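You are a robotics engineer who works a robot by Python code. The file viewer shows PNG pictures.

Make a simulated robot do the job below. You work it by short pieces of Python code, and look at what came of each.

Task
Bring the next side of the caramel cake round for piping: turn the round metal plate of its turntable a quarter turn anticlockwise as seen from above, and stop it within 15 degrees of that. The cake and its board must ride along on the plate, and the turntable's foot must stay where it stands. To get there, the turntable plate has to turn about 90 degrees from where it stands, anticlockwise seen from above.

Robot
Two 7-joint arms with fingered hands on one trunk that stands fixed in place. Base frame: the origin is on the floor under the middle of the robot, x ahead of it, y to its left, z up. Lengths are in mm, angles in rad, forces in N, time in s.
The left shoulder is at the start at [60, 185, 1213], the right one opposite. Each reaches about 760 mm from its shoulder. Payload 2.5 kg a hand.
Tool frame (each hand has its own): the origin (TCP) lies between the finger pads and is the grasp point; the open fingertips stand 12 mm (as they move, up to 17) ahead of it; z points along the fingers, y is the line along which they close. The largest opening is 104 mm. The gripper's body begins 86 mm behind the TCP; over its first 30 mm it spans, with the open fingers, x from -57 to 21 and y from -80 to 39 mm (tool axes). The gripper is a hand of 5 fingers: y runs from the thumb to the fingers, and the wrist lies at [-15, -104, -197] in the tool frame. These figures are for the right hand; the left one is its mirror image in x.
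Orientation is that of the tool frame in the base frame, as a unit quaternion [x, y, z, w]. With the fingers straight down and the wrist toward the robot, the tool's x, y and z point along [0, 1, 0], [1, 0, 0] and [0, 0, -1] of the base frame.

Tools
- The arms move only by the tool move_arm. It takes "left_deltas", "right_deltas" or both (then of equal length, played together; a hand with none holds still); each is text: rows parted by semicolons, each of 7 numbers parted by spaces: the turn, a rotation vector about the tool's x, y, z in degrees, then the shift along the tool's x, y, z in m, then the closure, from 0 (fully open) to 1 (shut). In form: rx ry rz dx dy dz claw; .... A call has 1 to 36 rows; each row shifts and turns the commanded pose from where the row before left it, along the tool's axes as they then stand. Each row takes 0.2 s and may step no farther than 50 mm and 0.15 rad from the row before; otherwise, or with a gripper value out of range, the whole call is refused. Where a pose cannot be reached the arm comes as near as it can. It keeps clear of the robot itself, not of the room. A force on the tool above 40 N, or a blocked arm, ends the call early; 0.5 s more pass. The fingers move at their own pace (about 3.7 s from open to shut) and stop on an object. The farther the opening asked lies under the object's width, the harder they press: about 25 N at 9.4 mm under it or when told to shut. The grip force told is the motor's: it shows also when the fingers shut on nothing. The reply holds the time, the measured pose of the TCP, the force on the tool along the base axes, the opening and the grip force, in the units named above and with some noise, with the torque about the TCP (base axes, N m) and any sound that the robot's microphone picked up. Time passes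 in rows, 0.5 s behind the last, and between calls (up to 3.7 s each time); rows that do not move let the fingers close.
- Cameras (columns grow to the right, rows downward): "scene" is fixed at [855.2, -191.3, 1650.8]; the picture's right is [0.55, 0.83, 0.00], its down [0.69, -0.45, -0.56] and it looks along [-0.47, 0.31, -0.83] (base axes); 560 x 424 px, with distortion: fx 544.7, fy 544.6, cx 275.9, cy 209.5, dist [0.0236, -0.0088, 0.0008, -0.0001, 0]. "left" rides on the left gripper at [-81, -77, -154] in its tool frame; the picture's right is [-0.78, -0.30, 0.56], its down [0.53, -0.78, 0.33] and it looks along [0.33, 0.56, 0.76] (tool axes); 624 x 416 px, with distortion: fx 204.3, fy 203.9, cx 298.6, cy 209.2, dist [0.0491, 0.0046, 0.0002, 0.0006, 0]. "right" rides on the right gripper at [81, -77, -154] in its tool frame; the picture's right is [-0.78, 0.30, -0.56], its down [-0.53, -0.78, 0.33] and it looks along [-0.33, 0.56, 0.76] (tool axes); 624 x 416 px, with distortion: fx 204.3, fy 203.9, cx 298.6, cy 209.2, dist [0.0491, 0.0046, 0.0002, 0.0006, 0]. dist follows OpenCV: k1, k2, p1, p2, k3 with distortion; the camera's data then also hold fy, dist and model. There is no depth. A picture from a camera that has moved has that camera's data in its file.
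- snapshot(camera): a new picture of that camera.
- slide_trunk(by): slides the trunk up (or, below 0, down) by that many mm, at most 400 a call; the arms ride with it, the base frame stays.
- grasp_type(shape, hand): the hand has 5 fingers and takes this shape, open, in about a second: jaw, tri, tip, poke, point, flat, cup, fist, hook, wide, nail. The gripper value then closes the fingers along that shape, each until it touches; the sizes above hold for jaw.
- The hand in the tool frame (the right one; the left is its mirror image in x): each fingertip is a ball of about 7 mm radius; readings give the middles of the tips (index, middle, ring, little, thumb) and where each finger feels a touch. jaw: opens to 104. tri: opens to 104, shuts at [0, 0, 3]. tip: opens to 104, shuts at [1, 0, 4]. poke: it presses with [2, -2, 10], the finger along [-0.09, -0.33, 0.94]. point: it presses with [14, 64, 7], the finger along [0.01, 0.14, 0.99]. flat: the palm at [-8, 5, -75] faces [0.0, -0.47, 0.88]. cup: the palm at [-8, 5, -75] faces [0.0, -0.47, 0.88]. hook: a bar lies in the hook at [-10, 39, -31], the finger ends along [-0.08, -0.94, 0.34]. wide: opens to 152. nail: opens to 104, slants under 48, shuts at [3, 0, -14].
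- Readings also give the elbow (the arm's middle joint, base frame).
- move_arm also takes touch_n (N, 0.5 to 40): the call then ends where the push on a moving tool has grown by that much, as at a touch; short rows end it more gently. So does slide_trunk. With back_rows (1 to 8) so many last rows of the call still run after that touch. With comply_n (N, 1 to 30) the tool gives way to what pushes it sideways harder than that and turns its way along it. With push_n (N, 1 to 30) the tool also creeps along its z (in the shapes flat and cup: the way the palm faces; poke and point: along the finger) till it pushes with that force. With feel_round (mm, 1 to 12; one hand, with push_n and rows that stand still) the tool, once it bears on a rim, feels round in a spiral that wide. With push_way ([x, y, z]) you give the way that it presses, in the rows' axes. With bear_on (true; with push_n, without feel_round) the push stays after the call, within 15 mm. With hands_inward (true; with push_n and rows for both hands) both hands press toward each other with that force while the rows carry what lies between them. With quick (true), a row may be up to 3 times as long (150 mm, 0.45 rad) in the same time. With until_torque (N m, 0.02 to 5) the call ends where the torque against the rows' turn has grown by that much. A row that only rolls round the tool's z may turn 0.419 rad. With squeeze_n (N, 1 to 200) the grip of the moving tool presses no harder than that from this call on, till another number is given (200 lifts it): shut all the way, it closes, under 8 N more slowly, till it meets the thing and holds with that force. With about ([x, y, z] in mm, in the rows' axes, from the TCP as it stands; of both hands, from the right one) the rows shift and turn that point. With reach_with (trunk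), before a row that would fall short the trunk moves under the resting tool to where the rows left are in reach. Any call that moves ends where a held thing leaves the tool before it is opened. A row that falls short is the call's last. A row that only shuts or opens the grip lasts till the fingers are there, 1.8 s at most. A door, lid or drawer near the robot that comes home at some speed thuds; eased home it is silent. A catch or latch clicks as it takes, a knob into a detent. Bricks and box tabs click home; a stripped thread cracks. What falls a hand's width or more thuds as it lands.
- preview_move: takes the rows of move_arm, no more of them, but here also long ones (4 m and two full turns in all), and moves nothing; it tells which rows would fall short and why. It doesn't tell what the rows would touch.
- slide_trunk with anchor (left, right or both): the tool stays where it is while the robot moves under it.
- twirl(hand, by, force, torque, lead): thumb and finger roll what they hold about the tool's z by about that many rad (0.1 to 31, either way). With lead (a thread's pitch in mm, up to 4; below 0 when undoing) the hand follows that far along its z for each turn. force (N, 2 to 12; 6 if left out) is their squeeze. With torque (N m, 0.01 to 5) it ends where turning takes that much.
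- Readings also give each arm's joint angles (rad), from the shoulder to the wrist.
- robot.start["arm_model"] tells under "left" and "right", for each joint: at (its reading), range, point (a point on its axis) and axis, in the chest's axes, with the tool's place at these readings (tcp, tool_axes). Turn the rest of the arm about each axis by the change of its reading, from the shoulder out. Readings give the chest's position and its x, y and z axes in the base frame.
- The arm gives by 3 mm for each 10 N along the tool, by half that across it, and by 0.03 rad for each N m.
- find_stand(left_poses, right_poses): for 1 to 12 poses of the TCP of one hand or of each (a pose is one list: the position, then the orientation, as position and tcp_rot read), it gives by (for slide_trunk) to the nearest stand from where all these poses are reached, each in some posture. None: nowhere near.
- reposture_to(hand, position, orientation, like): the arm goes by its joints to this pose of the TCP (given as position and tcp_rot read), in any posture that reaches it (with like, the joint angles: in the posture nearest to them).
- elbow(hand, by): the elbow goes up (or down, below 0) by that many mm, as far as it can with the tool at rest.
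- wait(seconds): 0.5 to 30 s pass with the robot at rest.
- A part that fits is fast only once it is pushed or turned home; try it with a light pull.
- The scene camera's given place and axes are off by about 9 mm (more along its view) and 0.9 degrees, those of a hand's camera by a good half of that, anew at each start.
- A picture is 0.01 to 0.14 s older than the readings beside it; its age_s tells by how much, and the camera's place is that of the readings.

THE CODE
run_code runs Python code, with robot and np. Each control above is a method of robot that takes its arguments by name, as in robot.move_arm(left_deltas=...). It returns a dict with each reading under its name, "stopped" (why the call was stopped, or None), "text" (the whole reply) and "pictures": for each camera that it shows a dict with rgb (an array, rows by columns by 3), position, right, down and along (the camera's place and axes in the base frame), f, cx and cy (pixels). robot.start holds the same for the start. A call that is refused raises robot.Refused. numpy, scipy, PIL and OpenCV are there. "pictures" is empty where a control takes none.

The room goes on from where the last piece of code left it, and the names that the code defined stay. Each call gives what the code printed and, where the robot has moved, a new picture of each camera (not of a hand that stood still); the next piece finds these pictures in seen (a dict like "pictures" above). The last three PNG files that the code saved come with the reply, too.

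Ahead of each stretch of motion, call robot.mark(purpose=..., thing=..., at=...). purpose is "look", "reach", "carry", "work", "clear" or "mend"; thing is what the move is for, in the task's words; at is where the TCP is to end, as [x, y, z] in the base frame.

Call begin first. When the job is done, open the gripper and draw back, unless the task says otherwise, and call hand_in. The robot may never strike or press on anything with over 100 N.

Request:
begin()

```text
The code runs in /workdir/runs/start0.
time: 0.0
left_position: [393.9, 243.6, 1107.8]
left_tcp_rot: [0.707, 0.707, -0.001, -0.001]
left_force: [0.4, 0.7, 0.3]
left_ft_torque: [0.01, -0.03, -0.01]
left_grip_width: 103.4
left_grasp_force: 0.0
left_shape: jaw
left_fingertips: [[-6.3, 57.8, 3.1], [11.1, 58.7, 3.6], [28.8, 59.6, 0.4], [43.3, 57.2, -18.3], [0.0, -59.0, 2.1]]
left_joint angles: [0.768, 0.93, -0.138, 2.285, 1.072, -1.981, 0.695]
left_elbow: [186.5, 400.8, 1108.0]
right_position: [524.1, -174.5, 1160.9]
right_tcp_rot: [0.707, 0.707, 0.001, 0.0]
right_force: [-0.3, -0.1, -0.2]
right_ft_torque: [0.0, -0.01, 0.01]
right_grip_width: 103.9
right_grasp_force: 0.1
right_shape: jaw
right_fingertips: [[5.6, 58.4, 3.1], [-11.0, 58.5, 3.7], [-28.1, 59.0, 0.1], [-43.2, 57.3, -19.8], [-0.1, -58.0, 2.5]]
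right_joint angles: [1.517, 0.712, -0.941, 1.649, -2.075, 1.719, -2.409]
right_elbow: [274.1, -348.7, 1213.0]
trunk travel left (down, up): [-608.0, 332.0]
chest position: [-0.1, -0.6, 1213.9]
chest axes: [[1.0, 0.0, 0.0], [0.0, 1.0, 0.0], [0.0, 0.0, 1.0]]
at 0 s; pictures: scene, right, left
```

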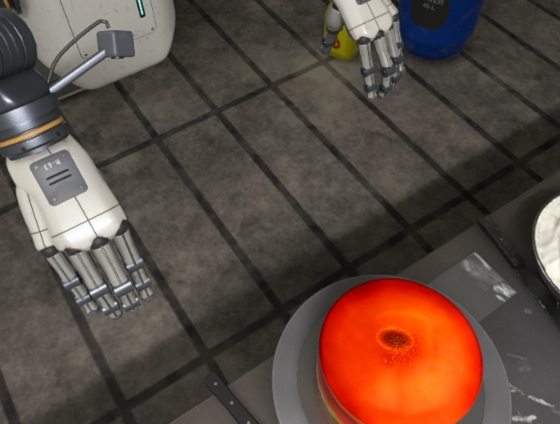

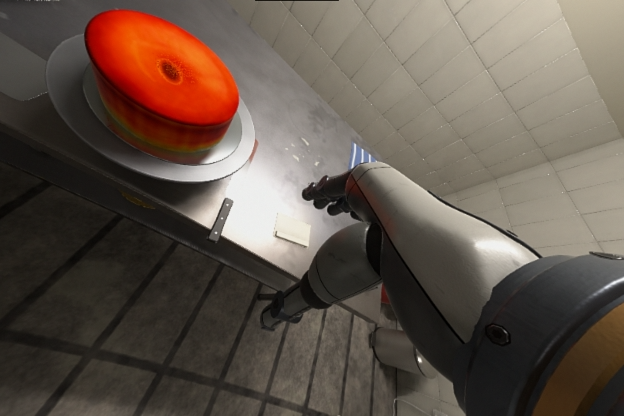

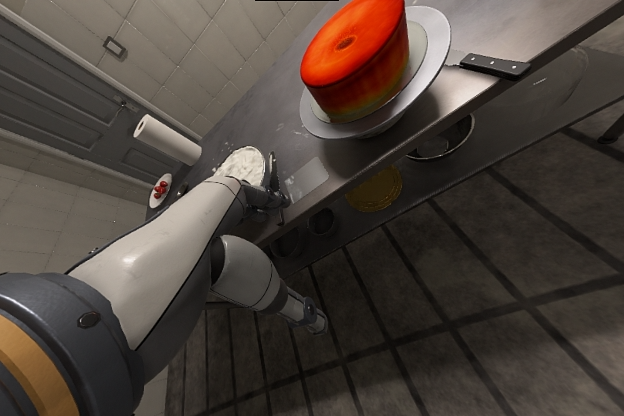

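```python
import numpy as np, cv2
from PIL import Image
S=robot.start
print(S.keys())
P0=S['pictures']
for k,p in P0.items():
    print(k,{a:b for a,b in p.items() if a!='rgb'})
    Image.fromarray(p['rgb']).resize((p['rgb'].shape[1]*3,p['rgb'].shape[0]*3),Image.LANCZOS).save(f'{k}0.png')
print(S['arm_model'])
```

```text
dict_keys(['stopped', 'text', 'time', 'left_position', 'left_tcp_rot', 'left_force', 'left_ft_torque', 'left_grip_width', 'left_grasp_force', 'left_shape', 'left_fingertips', 'left_joint angles', 'left_elbow', 'right_position', 'right_tcp_rot', 'right_force', 'right_ft_torque', 'right_grip_width', 'right_grasp_force', 'right_shape', 'right_fingertips', 'right_joint angles', 'right_elbow', 'trunk travel left (down, up)', 'chest position', 'chest axes', 'pictures', 'arm_model'])
scene {'position': array([ 855.2, -191.3, 1650.8]), 'right': array([0.5505, 0.8348, 0.    ]), 'down': array([ 0.6889, -0.4543, -0.5648]), 'along': array([-0.4715,  0.3109, -0.8252]), 'f': 544.7, 'cx': 275.9, 'cy': 209.5, 'fy': 544.6, 'dist': array([ 0.0236, -0.0088,  0.0008, -0.0001,  0.    ]), 'model': 'radial', 'age_s': 0.029}
right {'position': array([ 447.6,  -91. , 1316.5]), 'right': array([ 0.2964, -0.7758,  0.5571]), 'down': array([-0.7773, -0.5349, -0.3312]), 'along': array([ 0.5549, -0.3347, -0.7616]), 'f': 204.3, 'cx': 298.6, 'cy': 209.2, 'fy': 203.9, 'dist': array([0.0491, 0.0046, 0.0002, 0.0006, 0.    ]), 'model': 'radial', 'age_s': 0.043}
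left {'position': array([ 317.6,  161.2, 1260.4]), 'right': array([-0.2957, -0.7758, -0.5574]), 'down': array([-0.7774,  0.5345, -0.3317]), 'along': array([ 0.5553,  0.3351, -0.7612]), 'f': 204.3, 'cx': 298.6, 'cy': 209.2, 'fy': 203.9, 'dist': array([0.0491, 0.0046, 0.0002, 0.0006, 0.    ]), 'model': 'radial', 'age_s': 0.043}
{'left': {'at': [0.76847, 0.93026, -0.13701, 2.28516, 1.07128, -1.98077, 0.69516], 'range': [[-1.15192, 2.96706], [-0.40143, 2.56563], [-2.56563, 2.56563], [0.03491, 2.51327], [-2.86234, 2.86234], [-2.00713, 2.00713], [-3.00197, 3.00197]], 'point': [[60.0, 126.2, 0.0], [60.0, 185.0, 0.0], [93.6, 249.9, -34.8], [187.9, 399.8, -103.8], [231.4, 362.0, -40.6], [288.6, 258.3, 90.6], [321.7, 258.3, 46.7]], 'axis': [[0.0, -1.0, 0.0], [0.719, 0.0, 0.695], [-0.4154, -0.8018, 0.4297], [0.4537, -0.592, -0.6661], [-0.3235, 0.587, -0.7421], [-0.5115, -0.7683, -0.3848], [-0.6012, 0.0001, 0.7991]], 'slides': [False, False, False, False, False, False, False], 'tcp': [392.9, 243.2, -106.7], 'tool_axes': [[-0.0004, 1.0, -0.0004], [1.0, 0.0004, -0.0008], [-0.0008, -0.0004, -1.0]]}, 'right': {'at': [1.51652, 0.71122, -0.94091, 1.64916, -2.0752, 1.71985, -2.4089], 'range': [[-1.15192, 2.96706], [-0.40143, 2.56563], [-2.56563, 2.56563], [0.03491, 2.51327], [-2.86234, 2.86234], [-2.00713, 2.00713], [-3.00197, 3.00197]], 'point': [[60.0, -126.2, 0.0], [60.0, -185.0, 0.0], [121.3, -237.9, -3.3], [275.4, -349.0, 0.1], [332.8, -306.1, 46.8], [420.8, -189.1, 146.0], [453.9, -189.1, 102.1]], 'axis': [[0.0, -1.0, 0.0], [-0.0542, 0.0, -0.9985], [0.7564, -0.6528, -0.0411], [-0.3402, -0.4462, 0.8277], [0.4978, 0.6614, 0.5611], [-0.5341, 0.7435, -0.4025], [0.6019, 0.0, -0.7986]], 'slides': [False, False, False, False, False, False, False], 'tcp': [525.2, -174.1, -51.2], 'tool_axes':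 [[0.0001, 1.0, 0.0001], [1.0, -0.0001, 0.0001], [0.0001, 0.0001, -1.0]]}}
at 0 s; pictures: scene0.png, right0.png, left0.png
```

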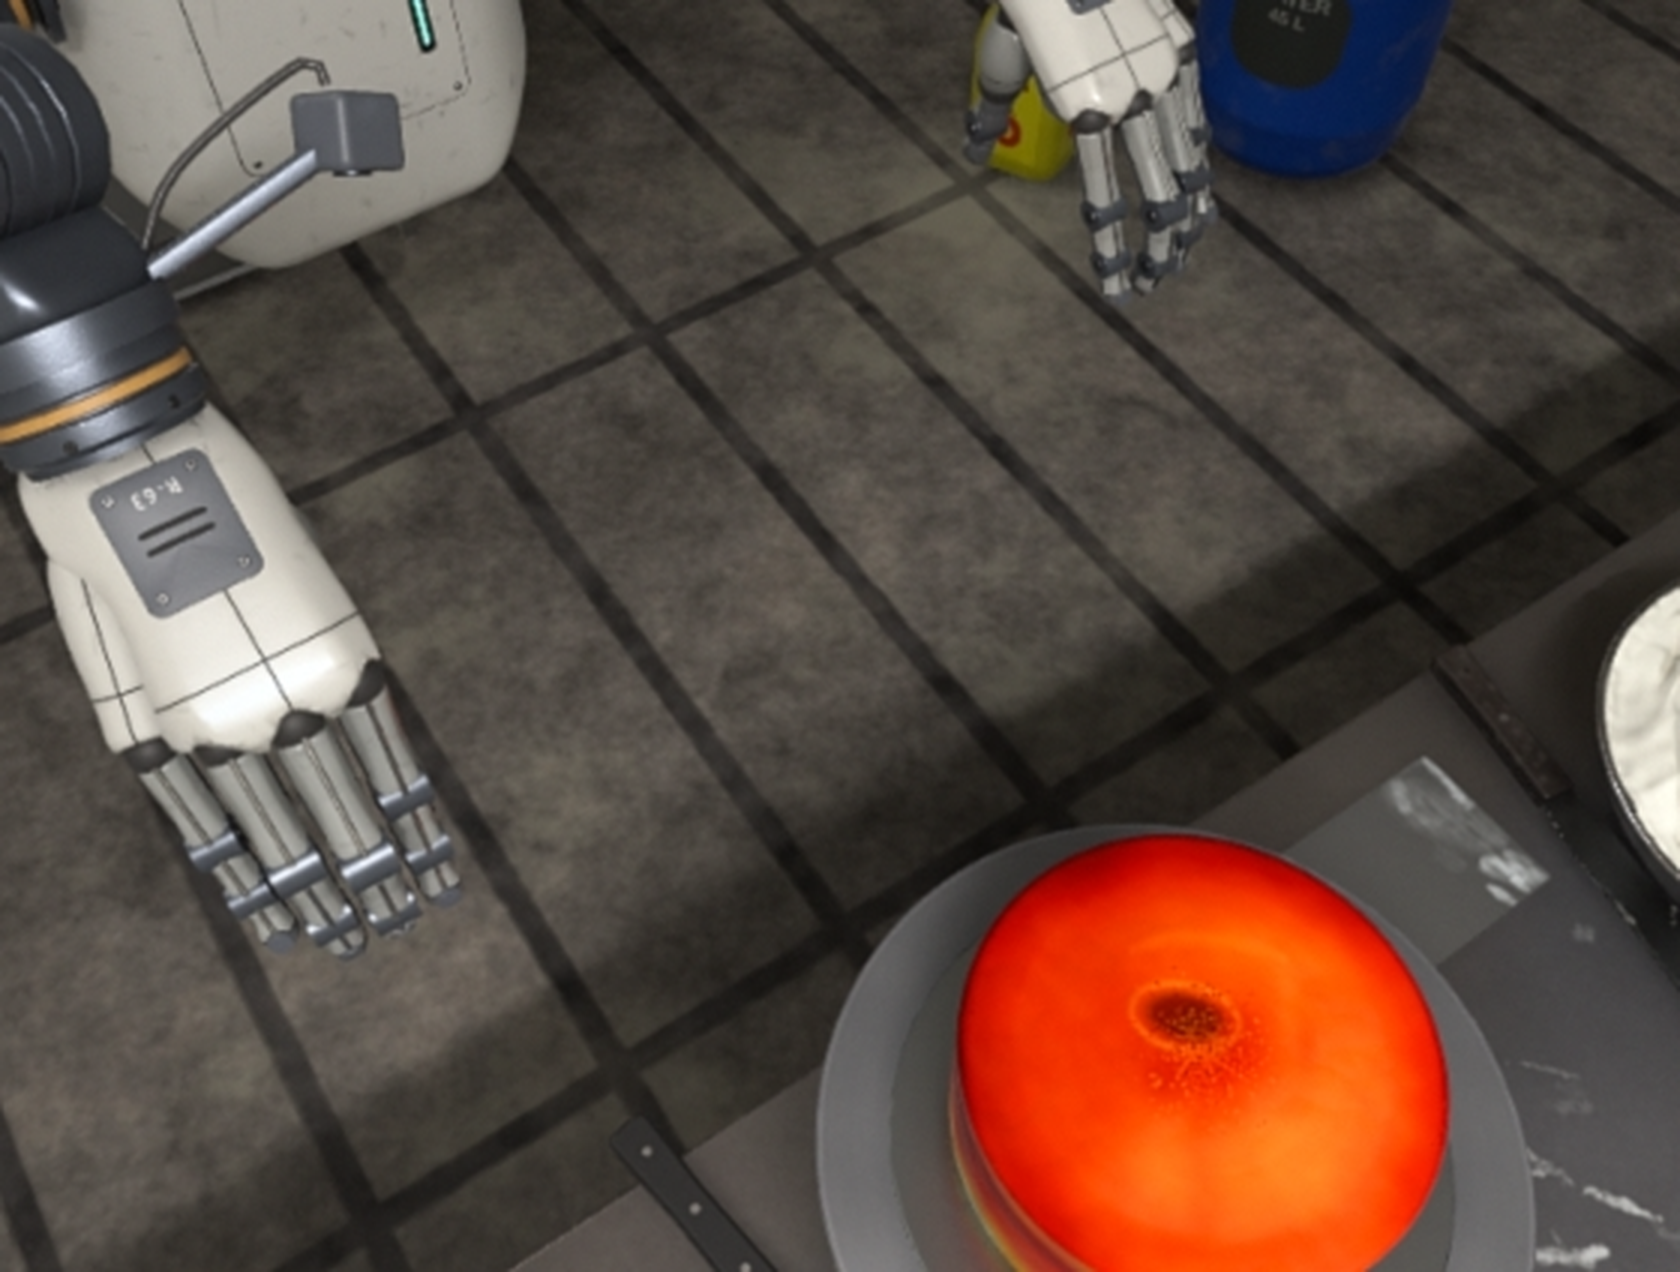

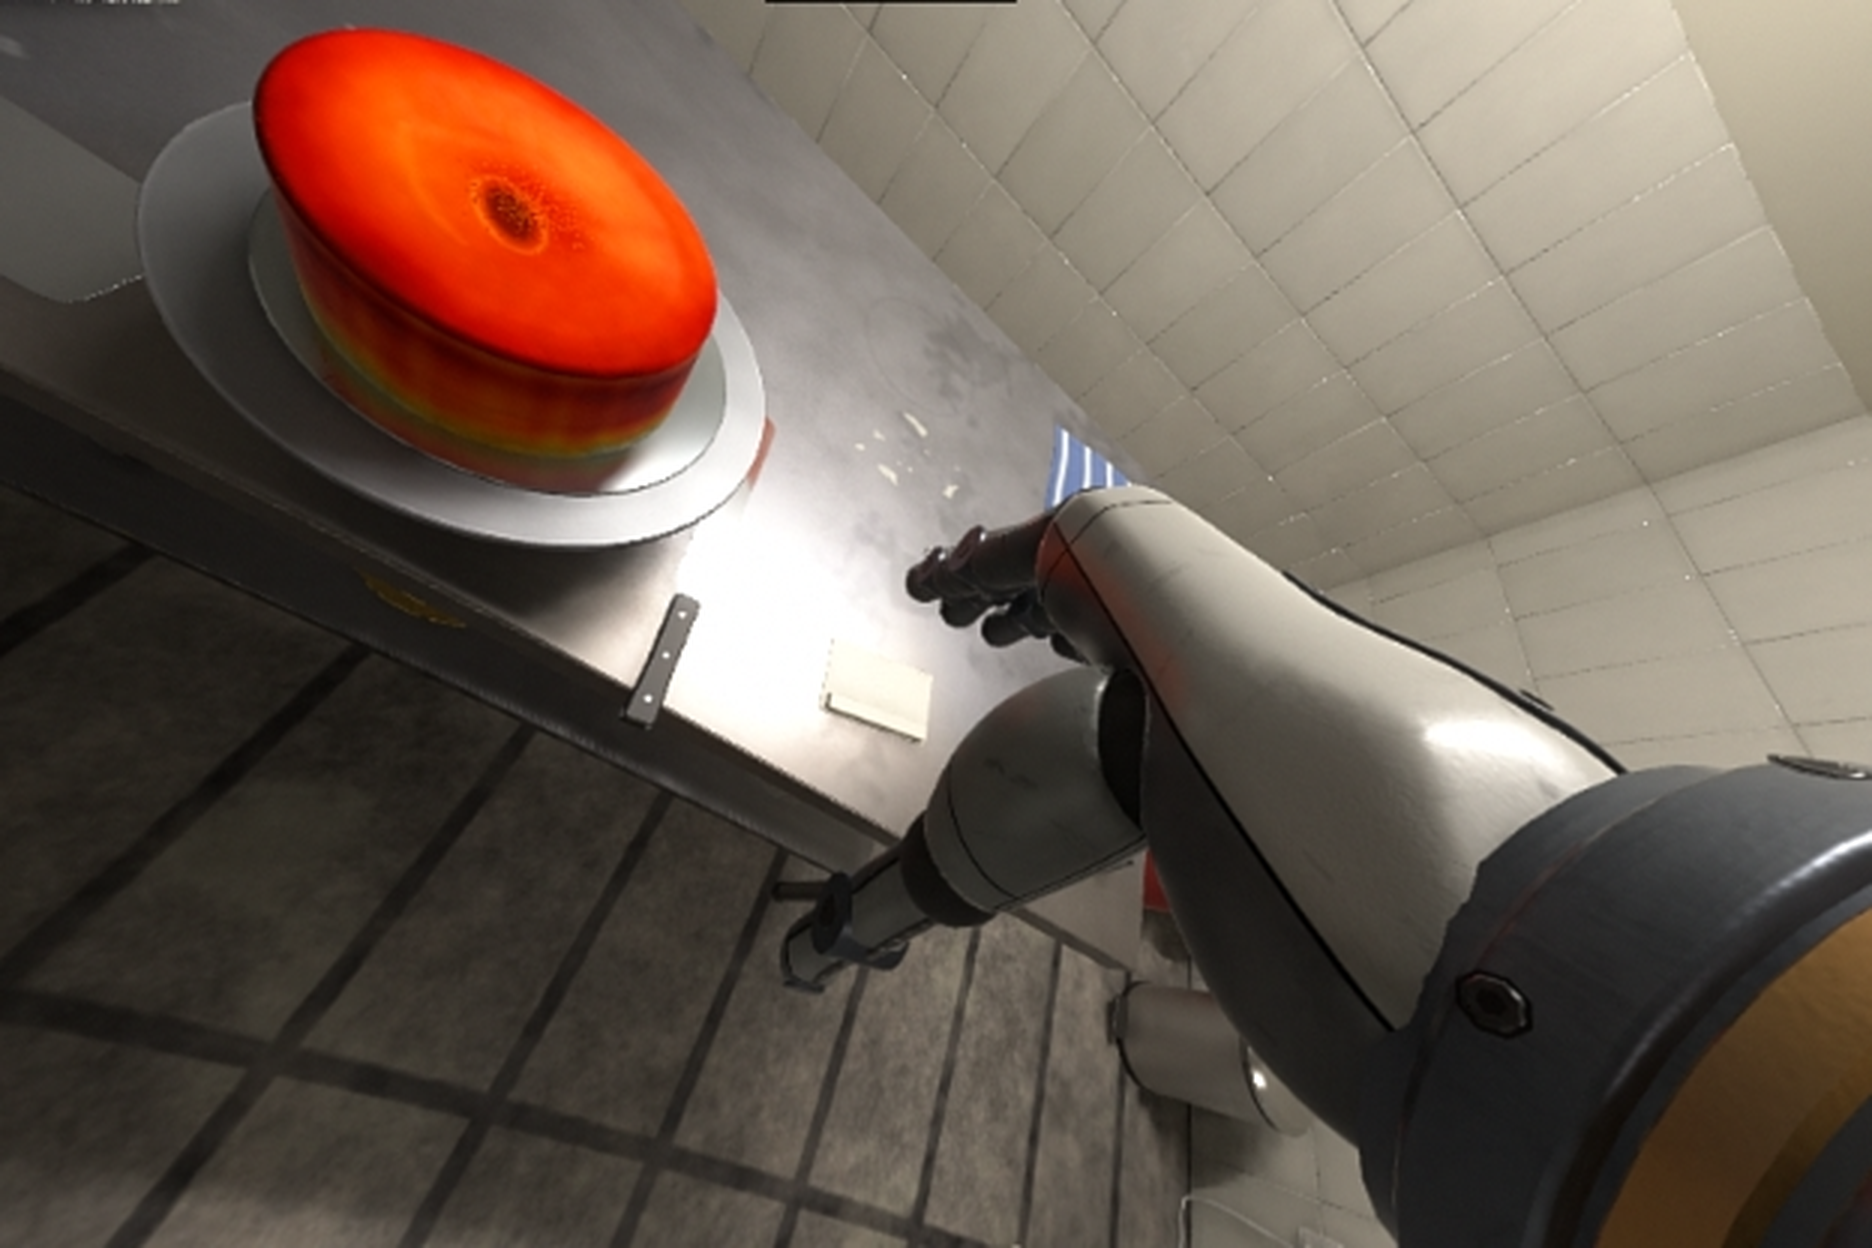

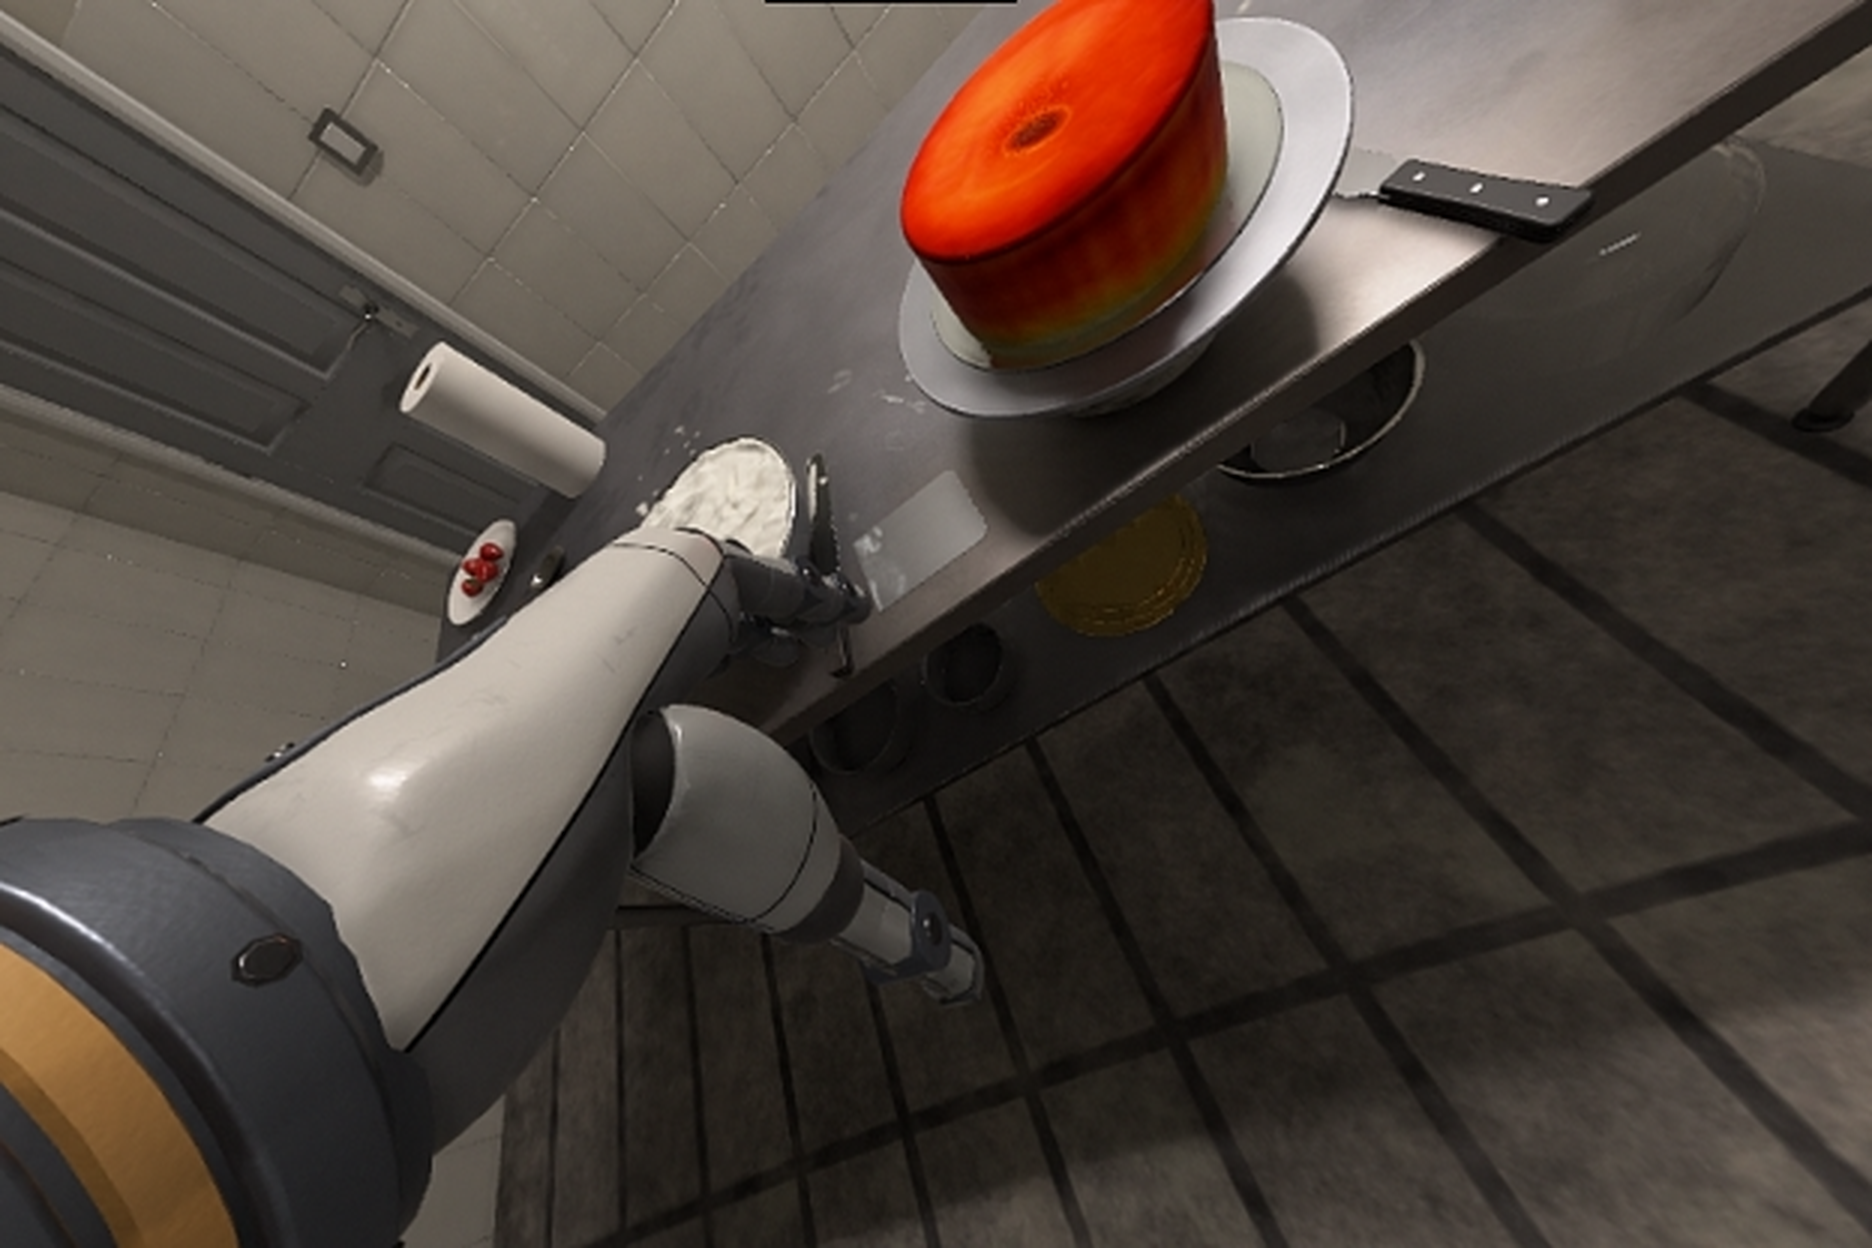

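```python
from scipy.optimize import least_squares
from scipy.spatial.transform import Rotation as Rot
def K(p): return np.array([[p['f'],0,p['cx']],[0,p['fy'],p['cy']],[0,0,1.]])
def ray(p,uv):
    uv=np.array(uv,float).reshape(-1,1,2)
    n=cv2.undistortPointsIter(uv,K(p),np.array(p['dist'],float),None,None,(3,100,1e-9)).reshape(-1,2)
    d=n[:,:1]*p['right']+n[:,1:]*p['down']+p['along']
    return d/np.linalg.norm(d,axis=1,keepdims=True)
def proj(p,X):
    X=np.array(X,float).reshape(-1,3)-p['position']
    c=np.stack([X@p['right'],X@p['down'],X@p['along']],1)
    return cv2.projectPoints(c,np.zeros(3),np.zeros(3),K(p),np.array(p['dist'],float))[0].reshape(-1,2)
def onz(p,uv,z):
    d=ray(p,uv); t=(z-p['position'][2])/d[:,2]
    return p['position']+d*t[:,None]
def tri(obs):
    A=np.zeros((3,3));b=np.zeros(3)
    for p,uv in obs:
        d=ray(p,uv)[0];M=np.eye(3)-np.outer(d,d);A+=M;b+=M@p['position']
    X=np.linalg.solve(A,b)
    return X,[np.round(proj(p,X)[0]-np.array(uv),1) for p,uv in obs]
u3=lambda a:(np.array(a,float)+.5)/3-.5
sc,ri,le=P0['scene'],P0['right'],P0['left']
print('spot',tri([(sc,u3((1185,1016))),(ri,u3((511,213))),(le,u3((1037,130)))]))
print('rivet1',tri([(sc,u3((647,1151))),(ri,u3((647,699))),(le,u3((1542,202)))]))
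print('rivet2',tri([(sc,u3((695,1208))),(ri,u3((666,655))),(le,u3((1476,188)))]))
print('rivet3',tri([(sc,u3((745,1267))),(ri,u3((682,615))),(le,u3((1419,177)))]))
plate={'scene':[(833,1265),(817,1150),(828,1040),(870,955),(940,885),(1030,838),(1130,823),(1440,975),(1495,1055),(1527,1150),(1533,1240)],
'right':[(240,102),(180,130),(143,180),(137,230),(160,295),(220,385),(300,455),(400,510),(500,540),(600,547),(690,524),(745,478),(765,410),(752,345),(725,295)],
'left':[(1230,17),(1290,20),(1335,50),(1354,110),(1340,180),(1295,255),(1230,322),(1150,378),(1080,406),(1000,418),(940,403),(905,365),(898,320),(912,270)]}
board={'scene':[(915,1255),(893,1170),(895,1080),(920,1000),(950,955),(1455,1190),(1448,1260)],
'right':[(268,192),(250,230),(255,280),(290,345),(350,405),(450,465),(550,492),(640,490),(700,455),(725,400),(715,342)],
'left':[(1230,62),(1270,82),(1283,130),(1265,195),(1220,260),(1150,322),(1080,358),(1010,372),(960,360),(935,330)]}
cake={'scene':[(958,1050),(975,960),(1040,880),(1120,842),(1200,838),(1290,865),(1380,930),(1430,1010),(1449,1100),(1430,1190),(1385,1250),(1050,1230),(990,1150)],
'right':[(254,100),(280,50),(350,29),(450,52),(550,115),(640,190),(700,255),(718,310),(690,360),(610,378),(500,355),(400,300),(300,210)],
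'left':[(901,220),(925,140),(975,70),(1040,10),(1210,20),(1175,110),(1100,190),(1020,245),(950,265),(915,252)]}
def fitc(D,cams=P0,x0=(700,0,1000,150)):
    def res(x):
        r=[]
        for k,pts in D.items():
            p=cams[k];th=np.linspace(0,2*np.pi,3000)
            C=proj(p,np.stack([x[0]+x[3]*np.cos(th),x[1]+x[3]*np.sin(th),x[2]+0*th],1))
            for q in u3(pts):
                i=np.argmin(((C[:-1]-q)**2).sum(1));t=C[i+1]-C[i];t/=np.linalg.norm(t)
                e=q-C[i];r.append(e[0]*t[1]-e[1]*t[0])
        return np.array(r)
    s=least_squares(res,x0,diff_step=1e-4,x_scale=10)
    return s.x.round(1),s.fun.round(1)
for n,D,x0 in (('plate',plate,(720,80,1000,150)),('board',board,(720,80,1000,120)),('cake',cake,(720,80,1100,100))):
    print(n,*fitc(D,x0=x0))
```

```text
spot (array([ 732.62691857,   63.41963341, 1027.60932337]), [array([ 3. , -1.5]), array([1. , 3.2]), array([ 0.1, -1.4])])
rivet1 (array([ 606.23900796, -129.78679534,  849.21258756]), [array([ 1.9, -0.4]), array([0.7, 0. ]), array([ 1.7, -0.2])])
rivet2 (array([ 642.65046352, -124.0303442 ,  849.43417643]), [array([ 2. , -0.3]), array([0.4, 0.2]), array([ 1.7, -0.5])])
rivet3 (array([ 678.49464359, -118.01002418,  848.63408471]), [array([ 2.2, -0.3]), array([0.3, 0.4]), array([ 1.4, -0.6])])
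plate [752.2  56.4 941.1 153.3] [-4.1 -1.6 -1.8 -0.5  1.1  1.6  2.4  3.2  2.2  2.3  2.6 -3.8 -3.9 -2.5
 -0.6  2.5  2.1  1.4  0.8  0.8  0.8  0.7 -0.  -0.9 -1.8 -2.3  0.1  1.4
  3.1  1.7 -0.7 -1.6 -1.8 -1.9 -0.9 -0.1  0.2 -0.6 -1.1 -0.6]
board [751.2  55.  946.  120. ] [-3.6 -1.9 -0.8 -1.1 -1.2  1.3  0.5 -1.4 -0.9  0.6  1.7  2.1  1.8  1.7
  0.7  0.7 -0.4 -1.   2.   2.   1.5  0.2 -0.5 -0.9 -0.7 -0.4 -0.6 -0.9]
cake [ 744.9   60.4 1024.9   95.2] [-2.8 -0.9  1.7  2.5  3.2  3.7  3.   2.8  2.1  0.9  0.1 -2.6 -2.  -3.1
 -5.2 -4.7 -1.3  4.5  5.6  1.5 -1.  -0.3  1.7  2.   2.6  1.2 -0.8 -0.4
 -0.7 -1.   1.7 -0.4  0.  -0.6 -1.5 -1.2]
at 0 s; pictures: none, as the robot has not moved
```

```python
def adj(p,d):
    # d: rotation (deg) and shift (mm) in the camera's own axes
    A=np.stack([p['right'],p['down'],p['along']],1)
    U,_,Vt=np.linalg.svd(A);A=U@Vt
    B=A@Rot.from_rotvec(np.radians(d[:3])).as_matrix()
    q=dict(p);q.update(right=B[:,0],down=B[:,1],along=B[:,2],position=p['position']+A@d[3:]);return q
def cres(p,uv,c):
    X=onz(p,uv,c[2]);th=np.arctan2(X[:,1]-c[1],X[:,0]-c[0])
    f=lambda t:proj(p,np.stack([c[0]+c[3]*np.cos(t),c[1]+c[3]*np.sin(t),c[2]+0*t],1))
    a=f(th);t=f(th+1e-3)-a;t/=np.linalg.norm(t,axis=1,keepdims=True);e=uv-a
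    return e[:,0]*t[:,1]-e[:,1]*t[:,0]
pts=[{'scene':(1185,1016),'right':(511,213),'left':(1037,130)},
{'scene':(647,1151),'right':(647,699),'left':(1542,202)},
{'scene':(695,1208),'right':(666,655),'left':(1476,188)},
{'scene':(745,1267),'right':(682,615),'left':(1419,177)}]
names=['scene','right','left']
sig=np.r_[[.55]*3,4,4,8,[.3]*3,2.5,2.5,4,[.3]*3,2.5,2.5,4]
def res(x):
    C={k:adj(P0[k],x[6*i:6*i+6]) for i,k in enumerate(names)}
    r=[x[:18]/sig]
    for k in names:
        r.append(cres(C[k],u3(plate[k]),x[18:22])/.6);r.append(cres(C[k],u3(board[k]),x[22:26])/.7)
    for o in pts:
        obs=[(C[k],u3(v)) for k,v in o.items()];X=tri(obs)[0]
        for p,uv in obs:r.append((proj(p,X)[0]-uv)/.5)
    return np.concatenate(r)
s=least_squares(res,np.r_[np.zeros(18),752,56,941,153,752,56,945,120],loss='soft_l1')
cov=np.linalg.inv(s.jac.T@s.jac)
print(s.x.round(2),np.sqrt(np.diag(cov))[18:].round(1),np.sqrt((s.fun[18:]**2).mean()))
X1=s.x.copy()
C={k:adj(P0[k],s.x[6*i:6*i+6]) for i,k in enumerate(names)}
print(fitc(cake,C,(745,60,1025,95)))
for o in pts: print(tri([(C[k],u3(v)) for k,v in o.items()]))
for z in (835,845):
    F=onz(C['left'],u3([(1080,415),(1120,410),(1160,390),(1195,358)]),z);print(z,np.linalg.norm(F[:,:2]-s.x[18:20],axis=1))
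print('edge',onz(C['scene'],u3([(520,1265),(800,1085),(1300,750),(1650,520)]),835))
im=cv2.resize(sc['rgb'],None,fx=3,fy=3,interpolation=cv2.INTER_CUBIC)
for h in('left','right'):
    T=Rot.from_quat(S[h+'_tcp_rot']).apply(S[h+'_fingertips'])+S[h+'_position']
    for cam,col in((sc,(255,0,0)),(C['scene'],(0,255,0))):
        for q in proj(cam,T): cv2.circle(im,tuple(((q+.5)*3-.5).round().astype(int).tolist()),4,col,-1)
Image.fromarray(im).save('a.png')
```

```text
[-9.0000e-02 -2.1000e-01  2.2000e-01  2.4500e+00 -2.0000e+00 -4.9000e-01
 -1.3000e-01  1.0000e-02 -6.4000e-01 -6.0000e-02  3.3900e+00  5.8300e+00
 -2.0000e-01  7.4000e-01  2.6000e-01 -1.5600e+00 -8.9000e-01 -7.9000e-01
  7.5215e+02  5.2670e+01  9.3568e+02  1.5436e+02  7.5171e+02  5.1760e+01
  9.4020e+02  1.2068e+02] [5.6 3.1 6.1 1.9 5.5 3.  6.  1.4] 0.847276180801911
(array([ 744. ,   58.8, 1018.6,   95. ]), array([-1.3, -0.6,  0.5,  0.3,  0.4,  0.5, -0.4, -0.4, -0.7, -0.8, -0.5,
       -0.1,  0.3, -1. , -1.3, -0.9,  1.7,  6.6,  6.9,  1.9, -1.6, -2. ,
       -0.2,  0.2,  1.1,  0.5, -0.5, -1. , -1.9, -2.8,  0.7,  0.9,  2.1,
        1.6,  0.6,  0.1]))
(array([ 730.56140945,   61.04920301, 1023.47581417]), [array([ 0.1, -0.3]), array([0.4, 0.2]), array([-0.1,  0.1])])
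(array([ 603.06642303, -133.60477756,  847.86898477]), [array([-0.3, -0.1]), array([ 0.1, -0.4]), array([0.1, 0.2])])
(array([ 639.44303923, -127.82467985,  847.65028669]), [array([-0.2,  0. ]), array([-0. , -0.3]), array([0.3, 0.1])])
(array([ 675.28234519, -121.79185195,  846.38393891]), [array([-0.1,  0. ]), array([-0. , -0.2]), array([0.1, 0.1])])
835 [83.26688982 84.97206714 84.10032059 81.89719977]
845 [90.10375581 93.23956745 92.49624154 89.14120964]
edge [[ 612.56326839 -209.58572538  835.        ]
 [ 613.53936884  -51.12830804  835.        ]
 [ 607.93679868  294.52963027  835.        ]
 [ 604.6603196   591.50977799  835.        ]]
at 0 s; pictures: a.png
```

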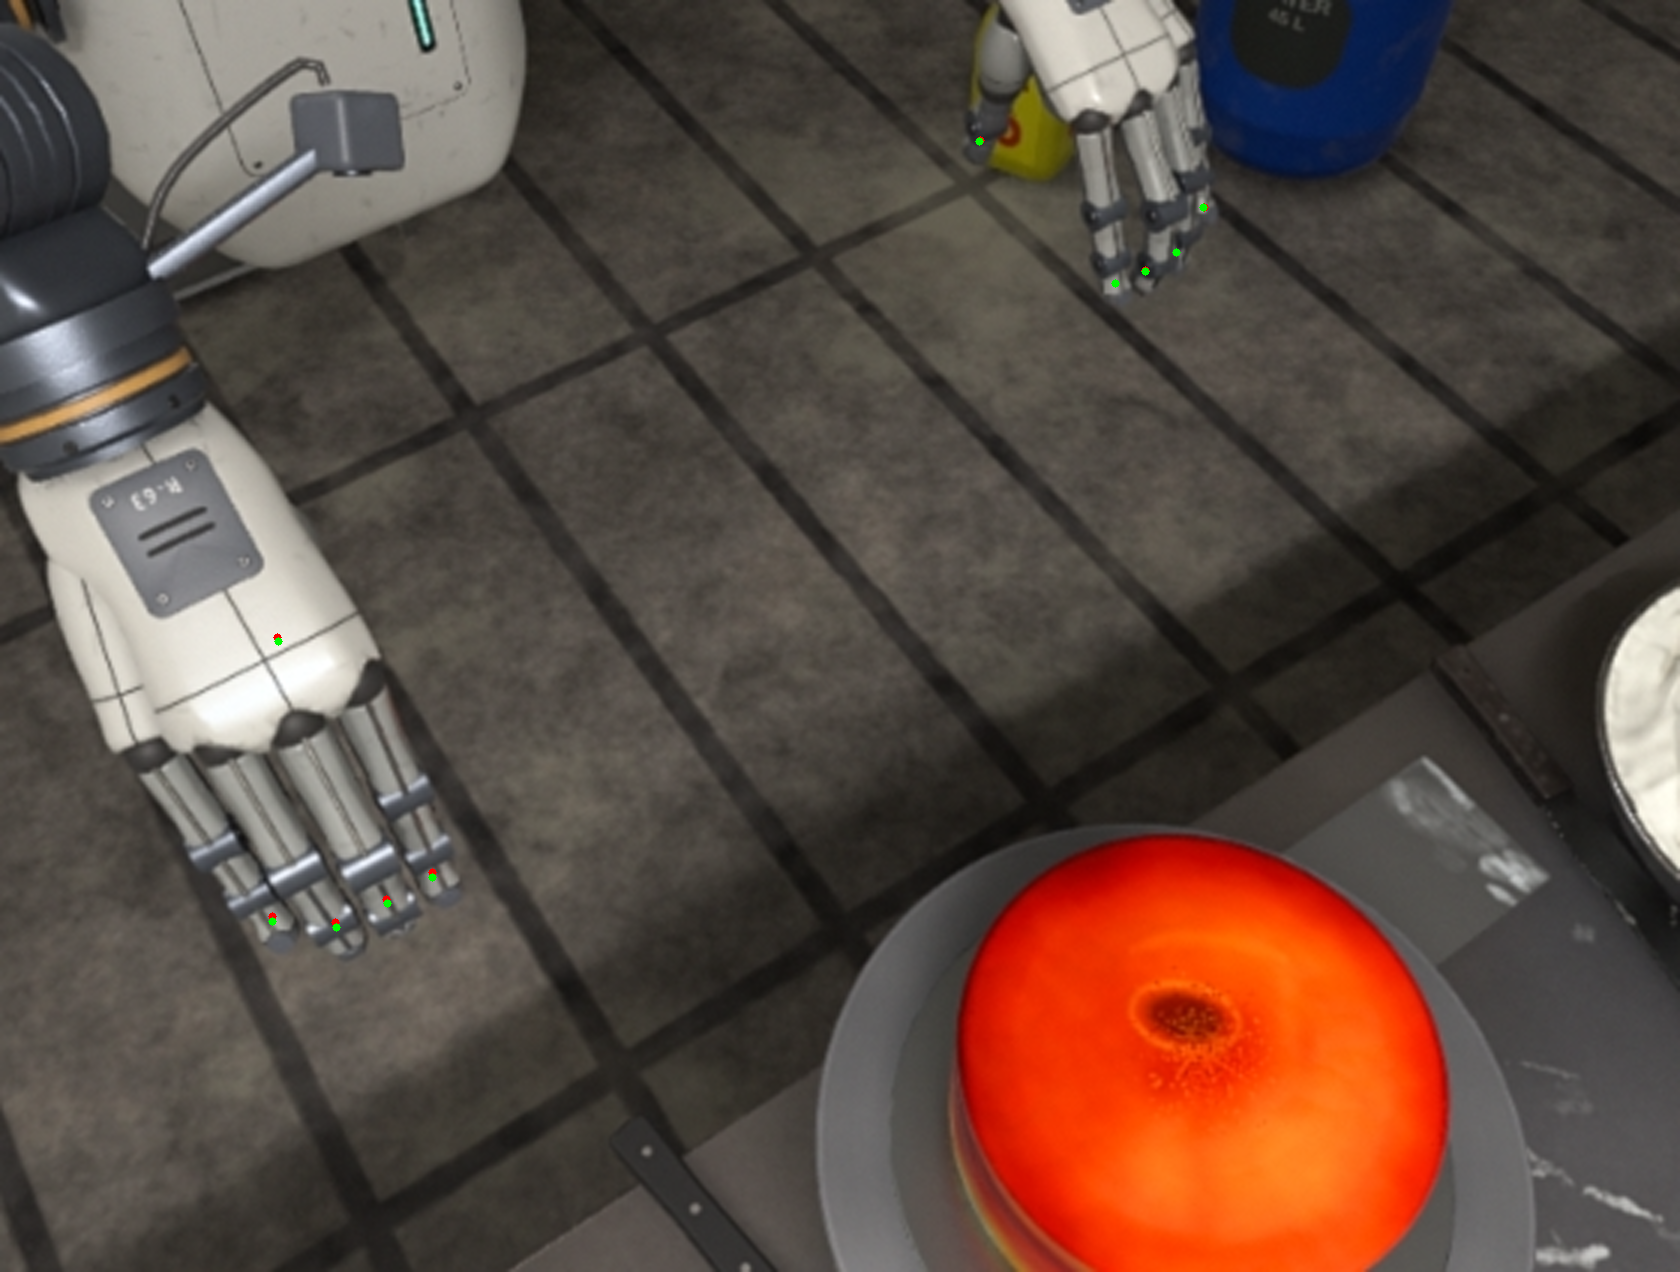

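```python
R0=Rot.from_matrix(np.array([[0,1,0],[1,0,0],[0,0,-1.]]).T)
def ori(yaw,tilt): return Rot.from_euler('z',yaw,degrees=True)*Rot.from_euler('y',-tilt,degrees=True)*R0
ball=np.array([-2.6,.3,3.4])
cen=np.array([752,53.]);zp=938
def pose(phi,yaw,tilt,r=140,h=0):
    R=ori(yaw,tilt);b=np.r_[cen+r*np.array([np.cos(np.radians(phi)),np.sin(np.radians(phi))]),zp+7+h]
    return b-R.apply(ball),R
def rows(p,R,path,claw):
    out=[]
    for q,Q in path:
        out.append(' '.join(f'{v:.5f}' for v in np.r_[np.degrees((R.inv()*Q).as_rotvec()),R.inv().apply(q-p)/1000,claw]));p,R=q,Q
    return '; '.join(out)
pL=np.array(S['left_position']);RL=Rot.from_quat(S['left_tcp_rot'])
for (a0,y0,y1,t) in ((125,-40,20,40),(125,-35,20,45),(120,-40,15,45),(125,-30,15,45),(120,-35,15,50)):
    path=[pose(a0+90*u,y0+(y1-y0)*u,t) for u in np.linspace(0,1,7)]
    W=np.array([p+R.apply([15,-104,-197]) for p,R in path])
    print(a0,y0,y1,t,np.linalg.norm(W-[60,185,1213],axis=1).round(),W[0].round())
    print(robot.find_stand(left_poses=[list(p)+list(R.as_quat()) for p,R in path])['text'])
    print(robot.preview_move(left_deltas=rows(pL,RL,[pose(a0,y0,t,h=40)]+path,0))['text'])
```

```text
125 -40 20 40 [514. 458. 417. 399. 409. 443. 495.] [ 523.  315. 1031.]
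by: -200.0
every row is in reach
left fingertips at the last pose, as now bent (base frame): [[679.0, -16.0, 982.0], [675.0, 1.0, 981.0], [667.0, 16.0, 985.0], [648.0, 25.0, 998.0], [592.0, -41.0, 907.0]]
125 -35 20 45 [503. 451. 415. 402. 414. 448. 499.] [ 505.  306. 1013.]
by: -200.0
every row is in reach
left fingertips at the last pose, as now bent (base frame): [[676.0, -17.0, 985.0], [671.0, -1.0, 985.0], [663.0, 15.0, 989.0], [644.0, 23.0, 1000.0], [595.0, -40.0, 903.0]]
120 -40 15 45 [528. 472. 428. 405. 406. 431. 476.] [ 528.  326. 1013.]
by: -200.0
every row is in reach
left fingertips at the last pose, as now bent (base frame): [[670.0, -10.0, 985.0], [667.0, 7.0, 985.0], [660.0, 22.0, 989.0], [642.0, 33.0, 1000.0], [588.0, -26.0, 903.0]]
125 -30 15 45 [489. 444. 413. 402. 412. 442. 486.] [ 494.  291. 1013.]
by: -200.0
every row is in reach
left fingertips at the last pose, as now bent (base frame): [[677.0, -20.0, 985.0], [674.0, -4.0, 985.0], [667.0, 12.0, 989.0], [648.0, 23.0, 1000.0], [595.0, -36.0, 903.0]]
120 -35 15 50 [518. 467. 428. 409. 412. 438. 481.] [511. 315. 994.]
by: -200.0
every row is in reach
left fingertips at the last pose, as now bent (base frame): [[667.0, -11.0, 989.0], [664.0, 6.0, 989.0], [657.0, 22.0, 992.0], [637.0, 32.0, 1002.0], [592.0, -25.0, 900.0]]
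at 0 s; pictures: scene
```

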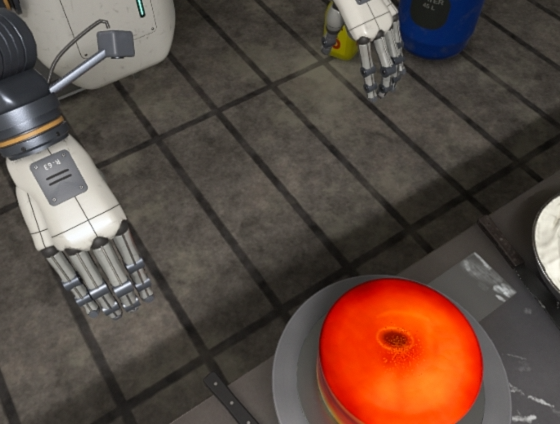

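```python
robot.mark(purpose='reach',thing='turntable plate',at=pose(125,-38,40)[0].round().tolist())
r=robot.grasp_type(shape='poke',hand='left');print(r['text'])
for t in (30,35,40,45):
    print(t,(ori(0,t).apply(np.array(r['left_fingertips'])-r['left_fingertips'][0])).round().tolist())
p=robot.snapshot(camera='left')['pictures']['left']
Image.fromarray(p['rgb']).resize((1248,832),Image.LANCZOS).save('a.png')
```

```text
time: 1.6
left_position: [393.8, 243.7, 1107.8]
left_tcp_rot: [0.707, 0.707, -0.001, -0.001]
left_force: [0.5, 0.0, 0.0]
left_ft_torque: [-0.01, -0.01, -0.02]
left_grip_width: 0.1
left_grasp_force: 0.0
left_shape: poke
left_fingertips: [[0.0, 13.0, 5.9], [8.6, -2.5, -43.4], [24.7, -7.5, -49.9], [38.7, -9.9, -54.4], [-37.1, 39.4, -30.2]]
left_joint angles: [0.768, 0.93, -0.138, 2.285, 1.072, -1.981, 0.696]
left_elbow: [186.5, 400.8, 1108.0]
right_position: [524.1, -174.5, 1160.9]
right_tcp_rot: [0.707, 0.707, 0.001, 0.0]
right_force: [-0.1, 0.2, 0.2]
right_ft_torque: [0.03, 0.0, 0.01]
right_grip_width: 103.9
right_grasp_force: 0.1
right_shape: jaw
right_fingertips: [[5.6, 58.4, 3.1], [-11.0, 58.5, 3.7], [-28.1, 59.0, 0.1], [-43.2, 57.3, -19.8], [-0.1, -58.0, 2.5]]
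right_joint angles: [1.517, 0.712, -0.941, 1.649, -2.075, 1.719, -2.409]
right_elbow: [274.1, -348.7, 1213.0]
trunk travel left (down, up): [-608.0, 332.0]
chest position: [-0.1, -0.6, 1213.9]
chest axes: [[1.0, 0.0, 0.0], [0.0, 1.0, 0.0], [0.0, 0.0, 1.0]]
30 [[0.0, 0.0, 0.0], [-38.0, 9.0, 35.0], [-46.0, 25.0, 38.0], [-50.0, 39.0, 41.0], [5.0, -37.0, 44.0]]
35 [[0.0, 0.0, 0.0], [-41.0, 9.0, 31.0], [-49.0, 25.0, 34.0], [-53.0, 39.0, 36.0], [1.0, -37.0, 45.0]]
40 [[0.0, 0.0, 0.0], [-44.0, 9.0, 28.0], [-52.0, 25.0, 30.0], [-56.0, 39.0, 31.0], [-3.0, -37.0, 45.0]]
45 [[0.0, 0.0, 0.0], [-46.0, 9.0, 24.0], [-54.0, 25.0, 25.0], [-59.0, 39.0, 26.0], [-7.0, -37.0, 44.0]]
at 2 s; pictures: scene, left, a.png
```

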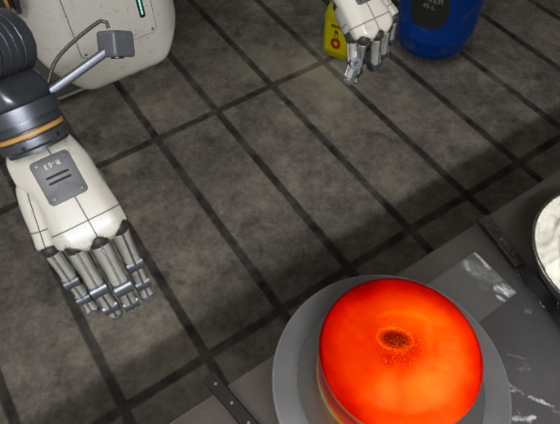

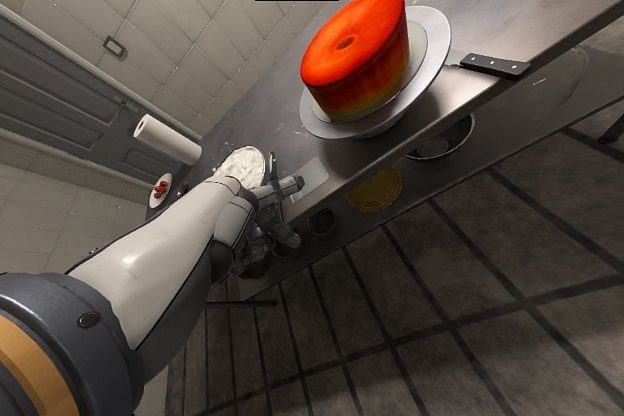

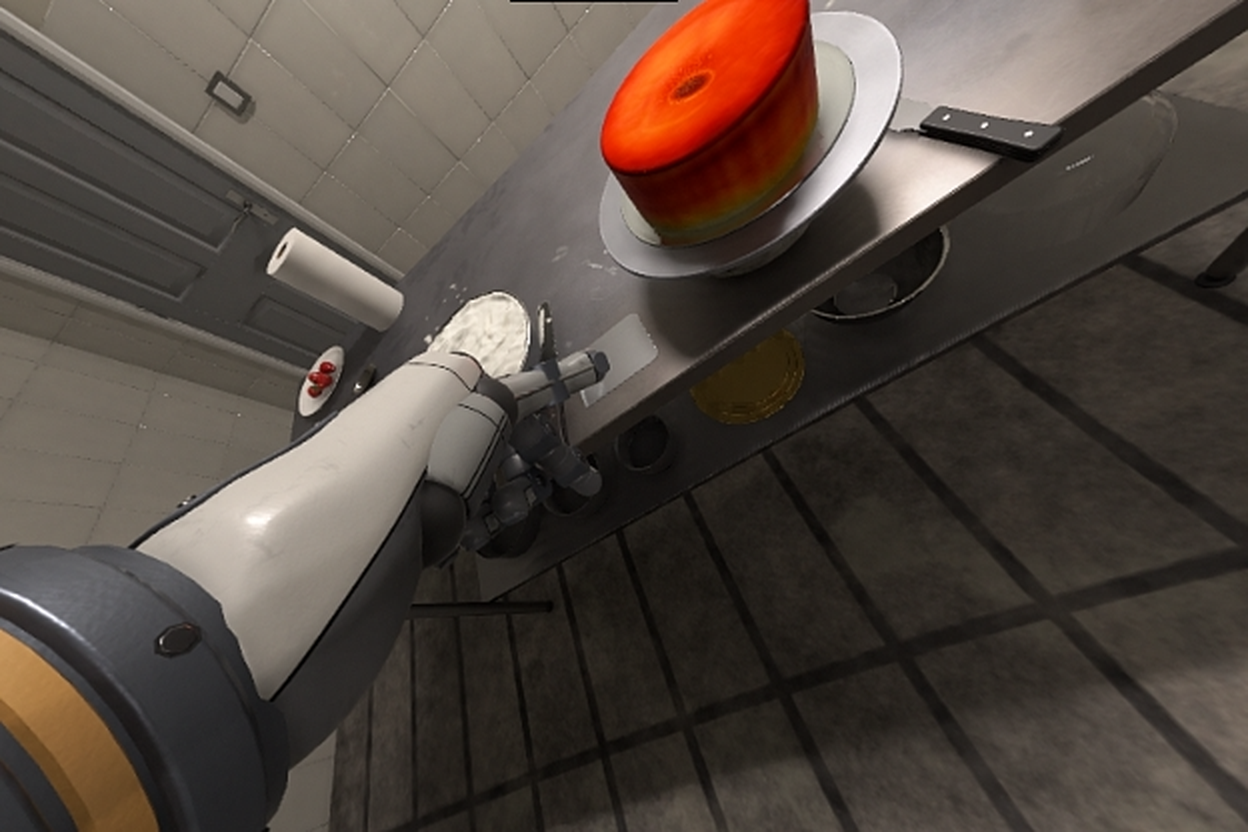

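```python
r=robot.snapshot(camera='left');print(r['text'])
p=r['pictures']['left']
Image.fromarray(p['rgb'][140:300,180:340]).resize((960,960),Image.LANCZOS).save('a.png')
print(robot.preview_move(left_deltas='0 0 0 0 0 0 0')['text'])
print(proj(p,pL+RL.apply([[0,13,5.9],[-2.6,.3,3.4],[-37.1,39.4,-30.2],[8.6,-2.5,-43.4]])))
```

```text
taken
every row is in reach
left fingertips at the last pose, as now bent (base frame): [[406.0, 243.0, 1100.0], [390.0, 252.0, 1149.0], [385.0, 268.0, 1156.0], [383.0, 281.0, 1161.0], [433.0, 206.0, 1137.0]]
[[296.54255089 237.08467425]
 [301.17223219 246.86884364]
 [297.28923603 179.27942313]
 [256.70542498 245.20212595]]
at 2 s; pictures: scene, a.png
```

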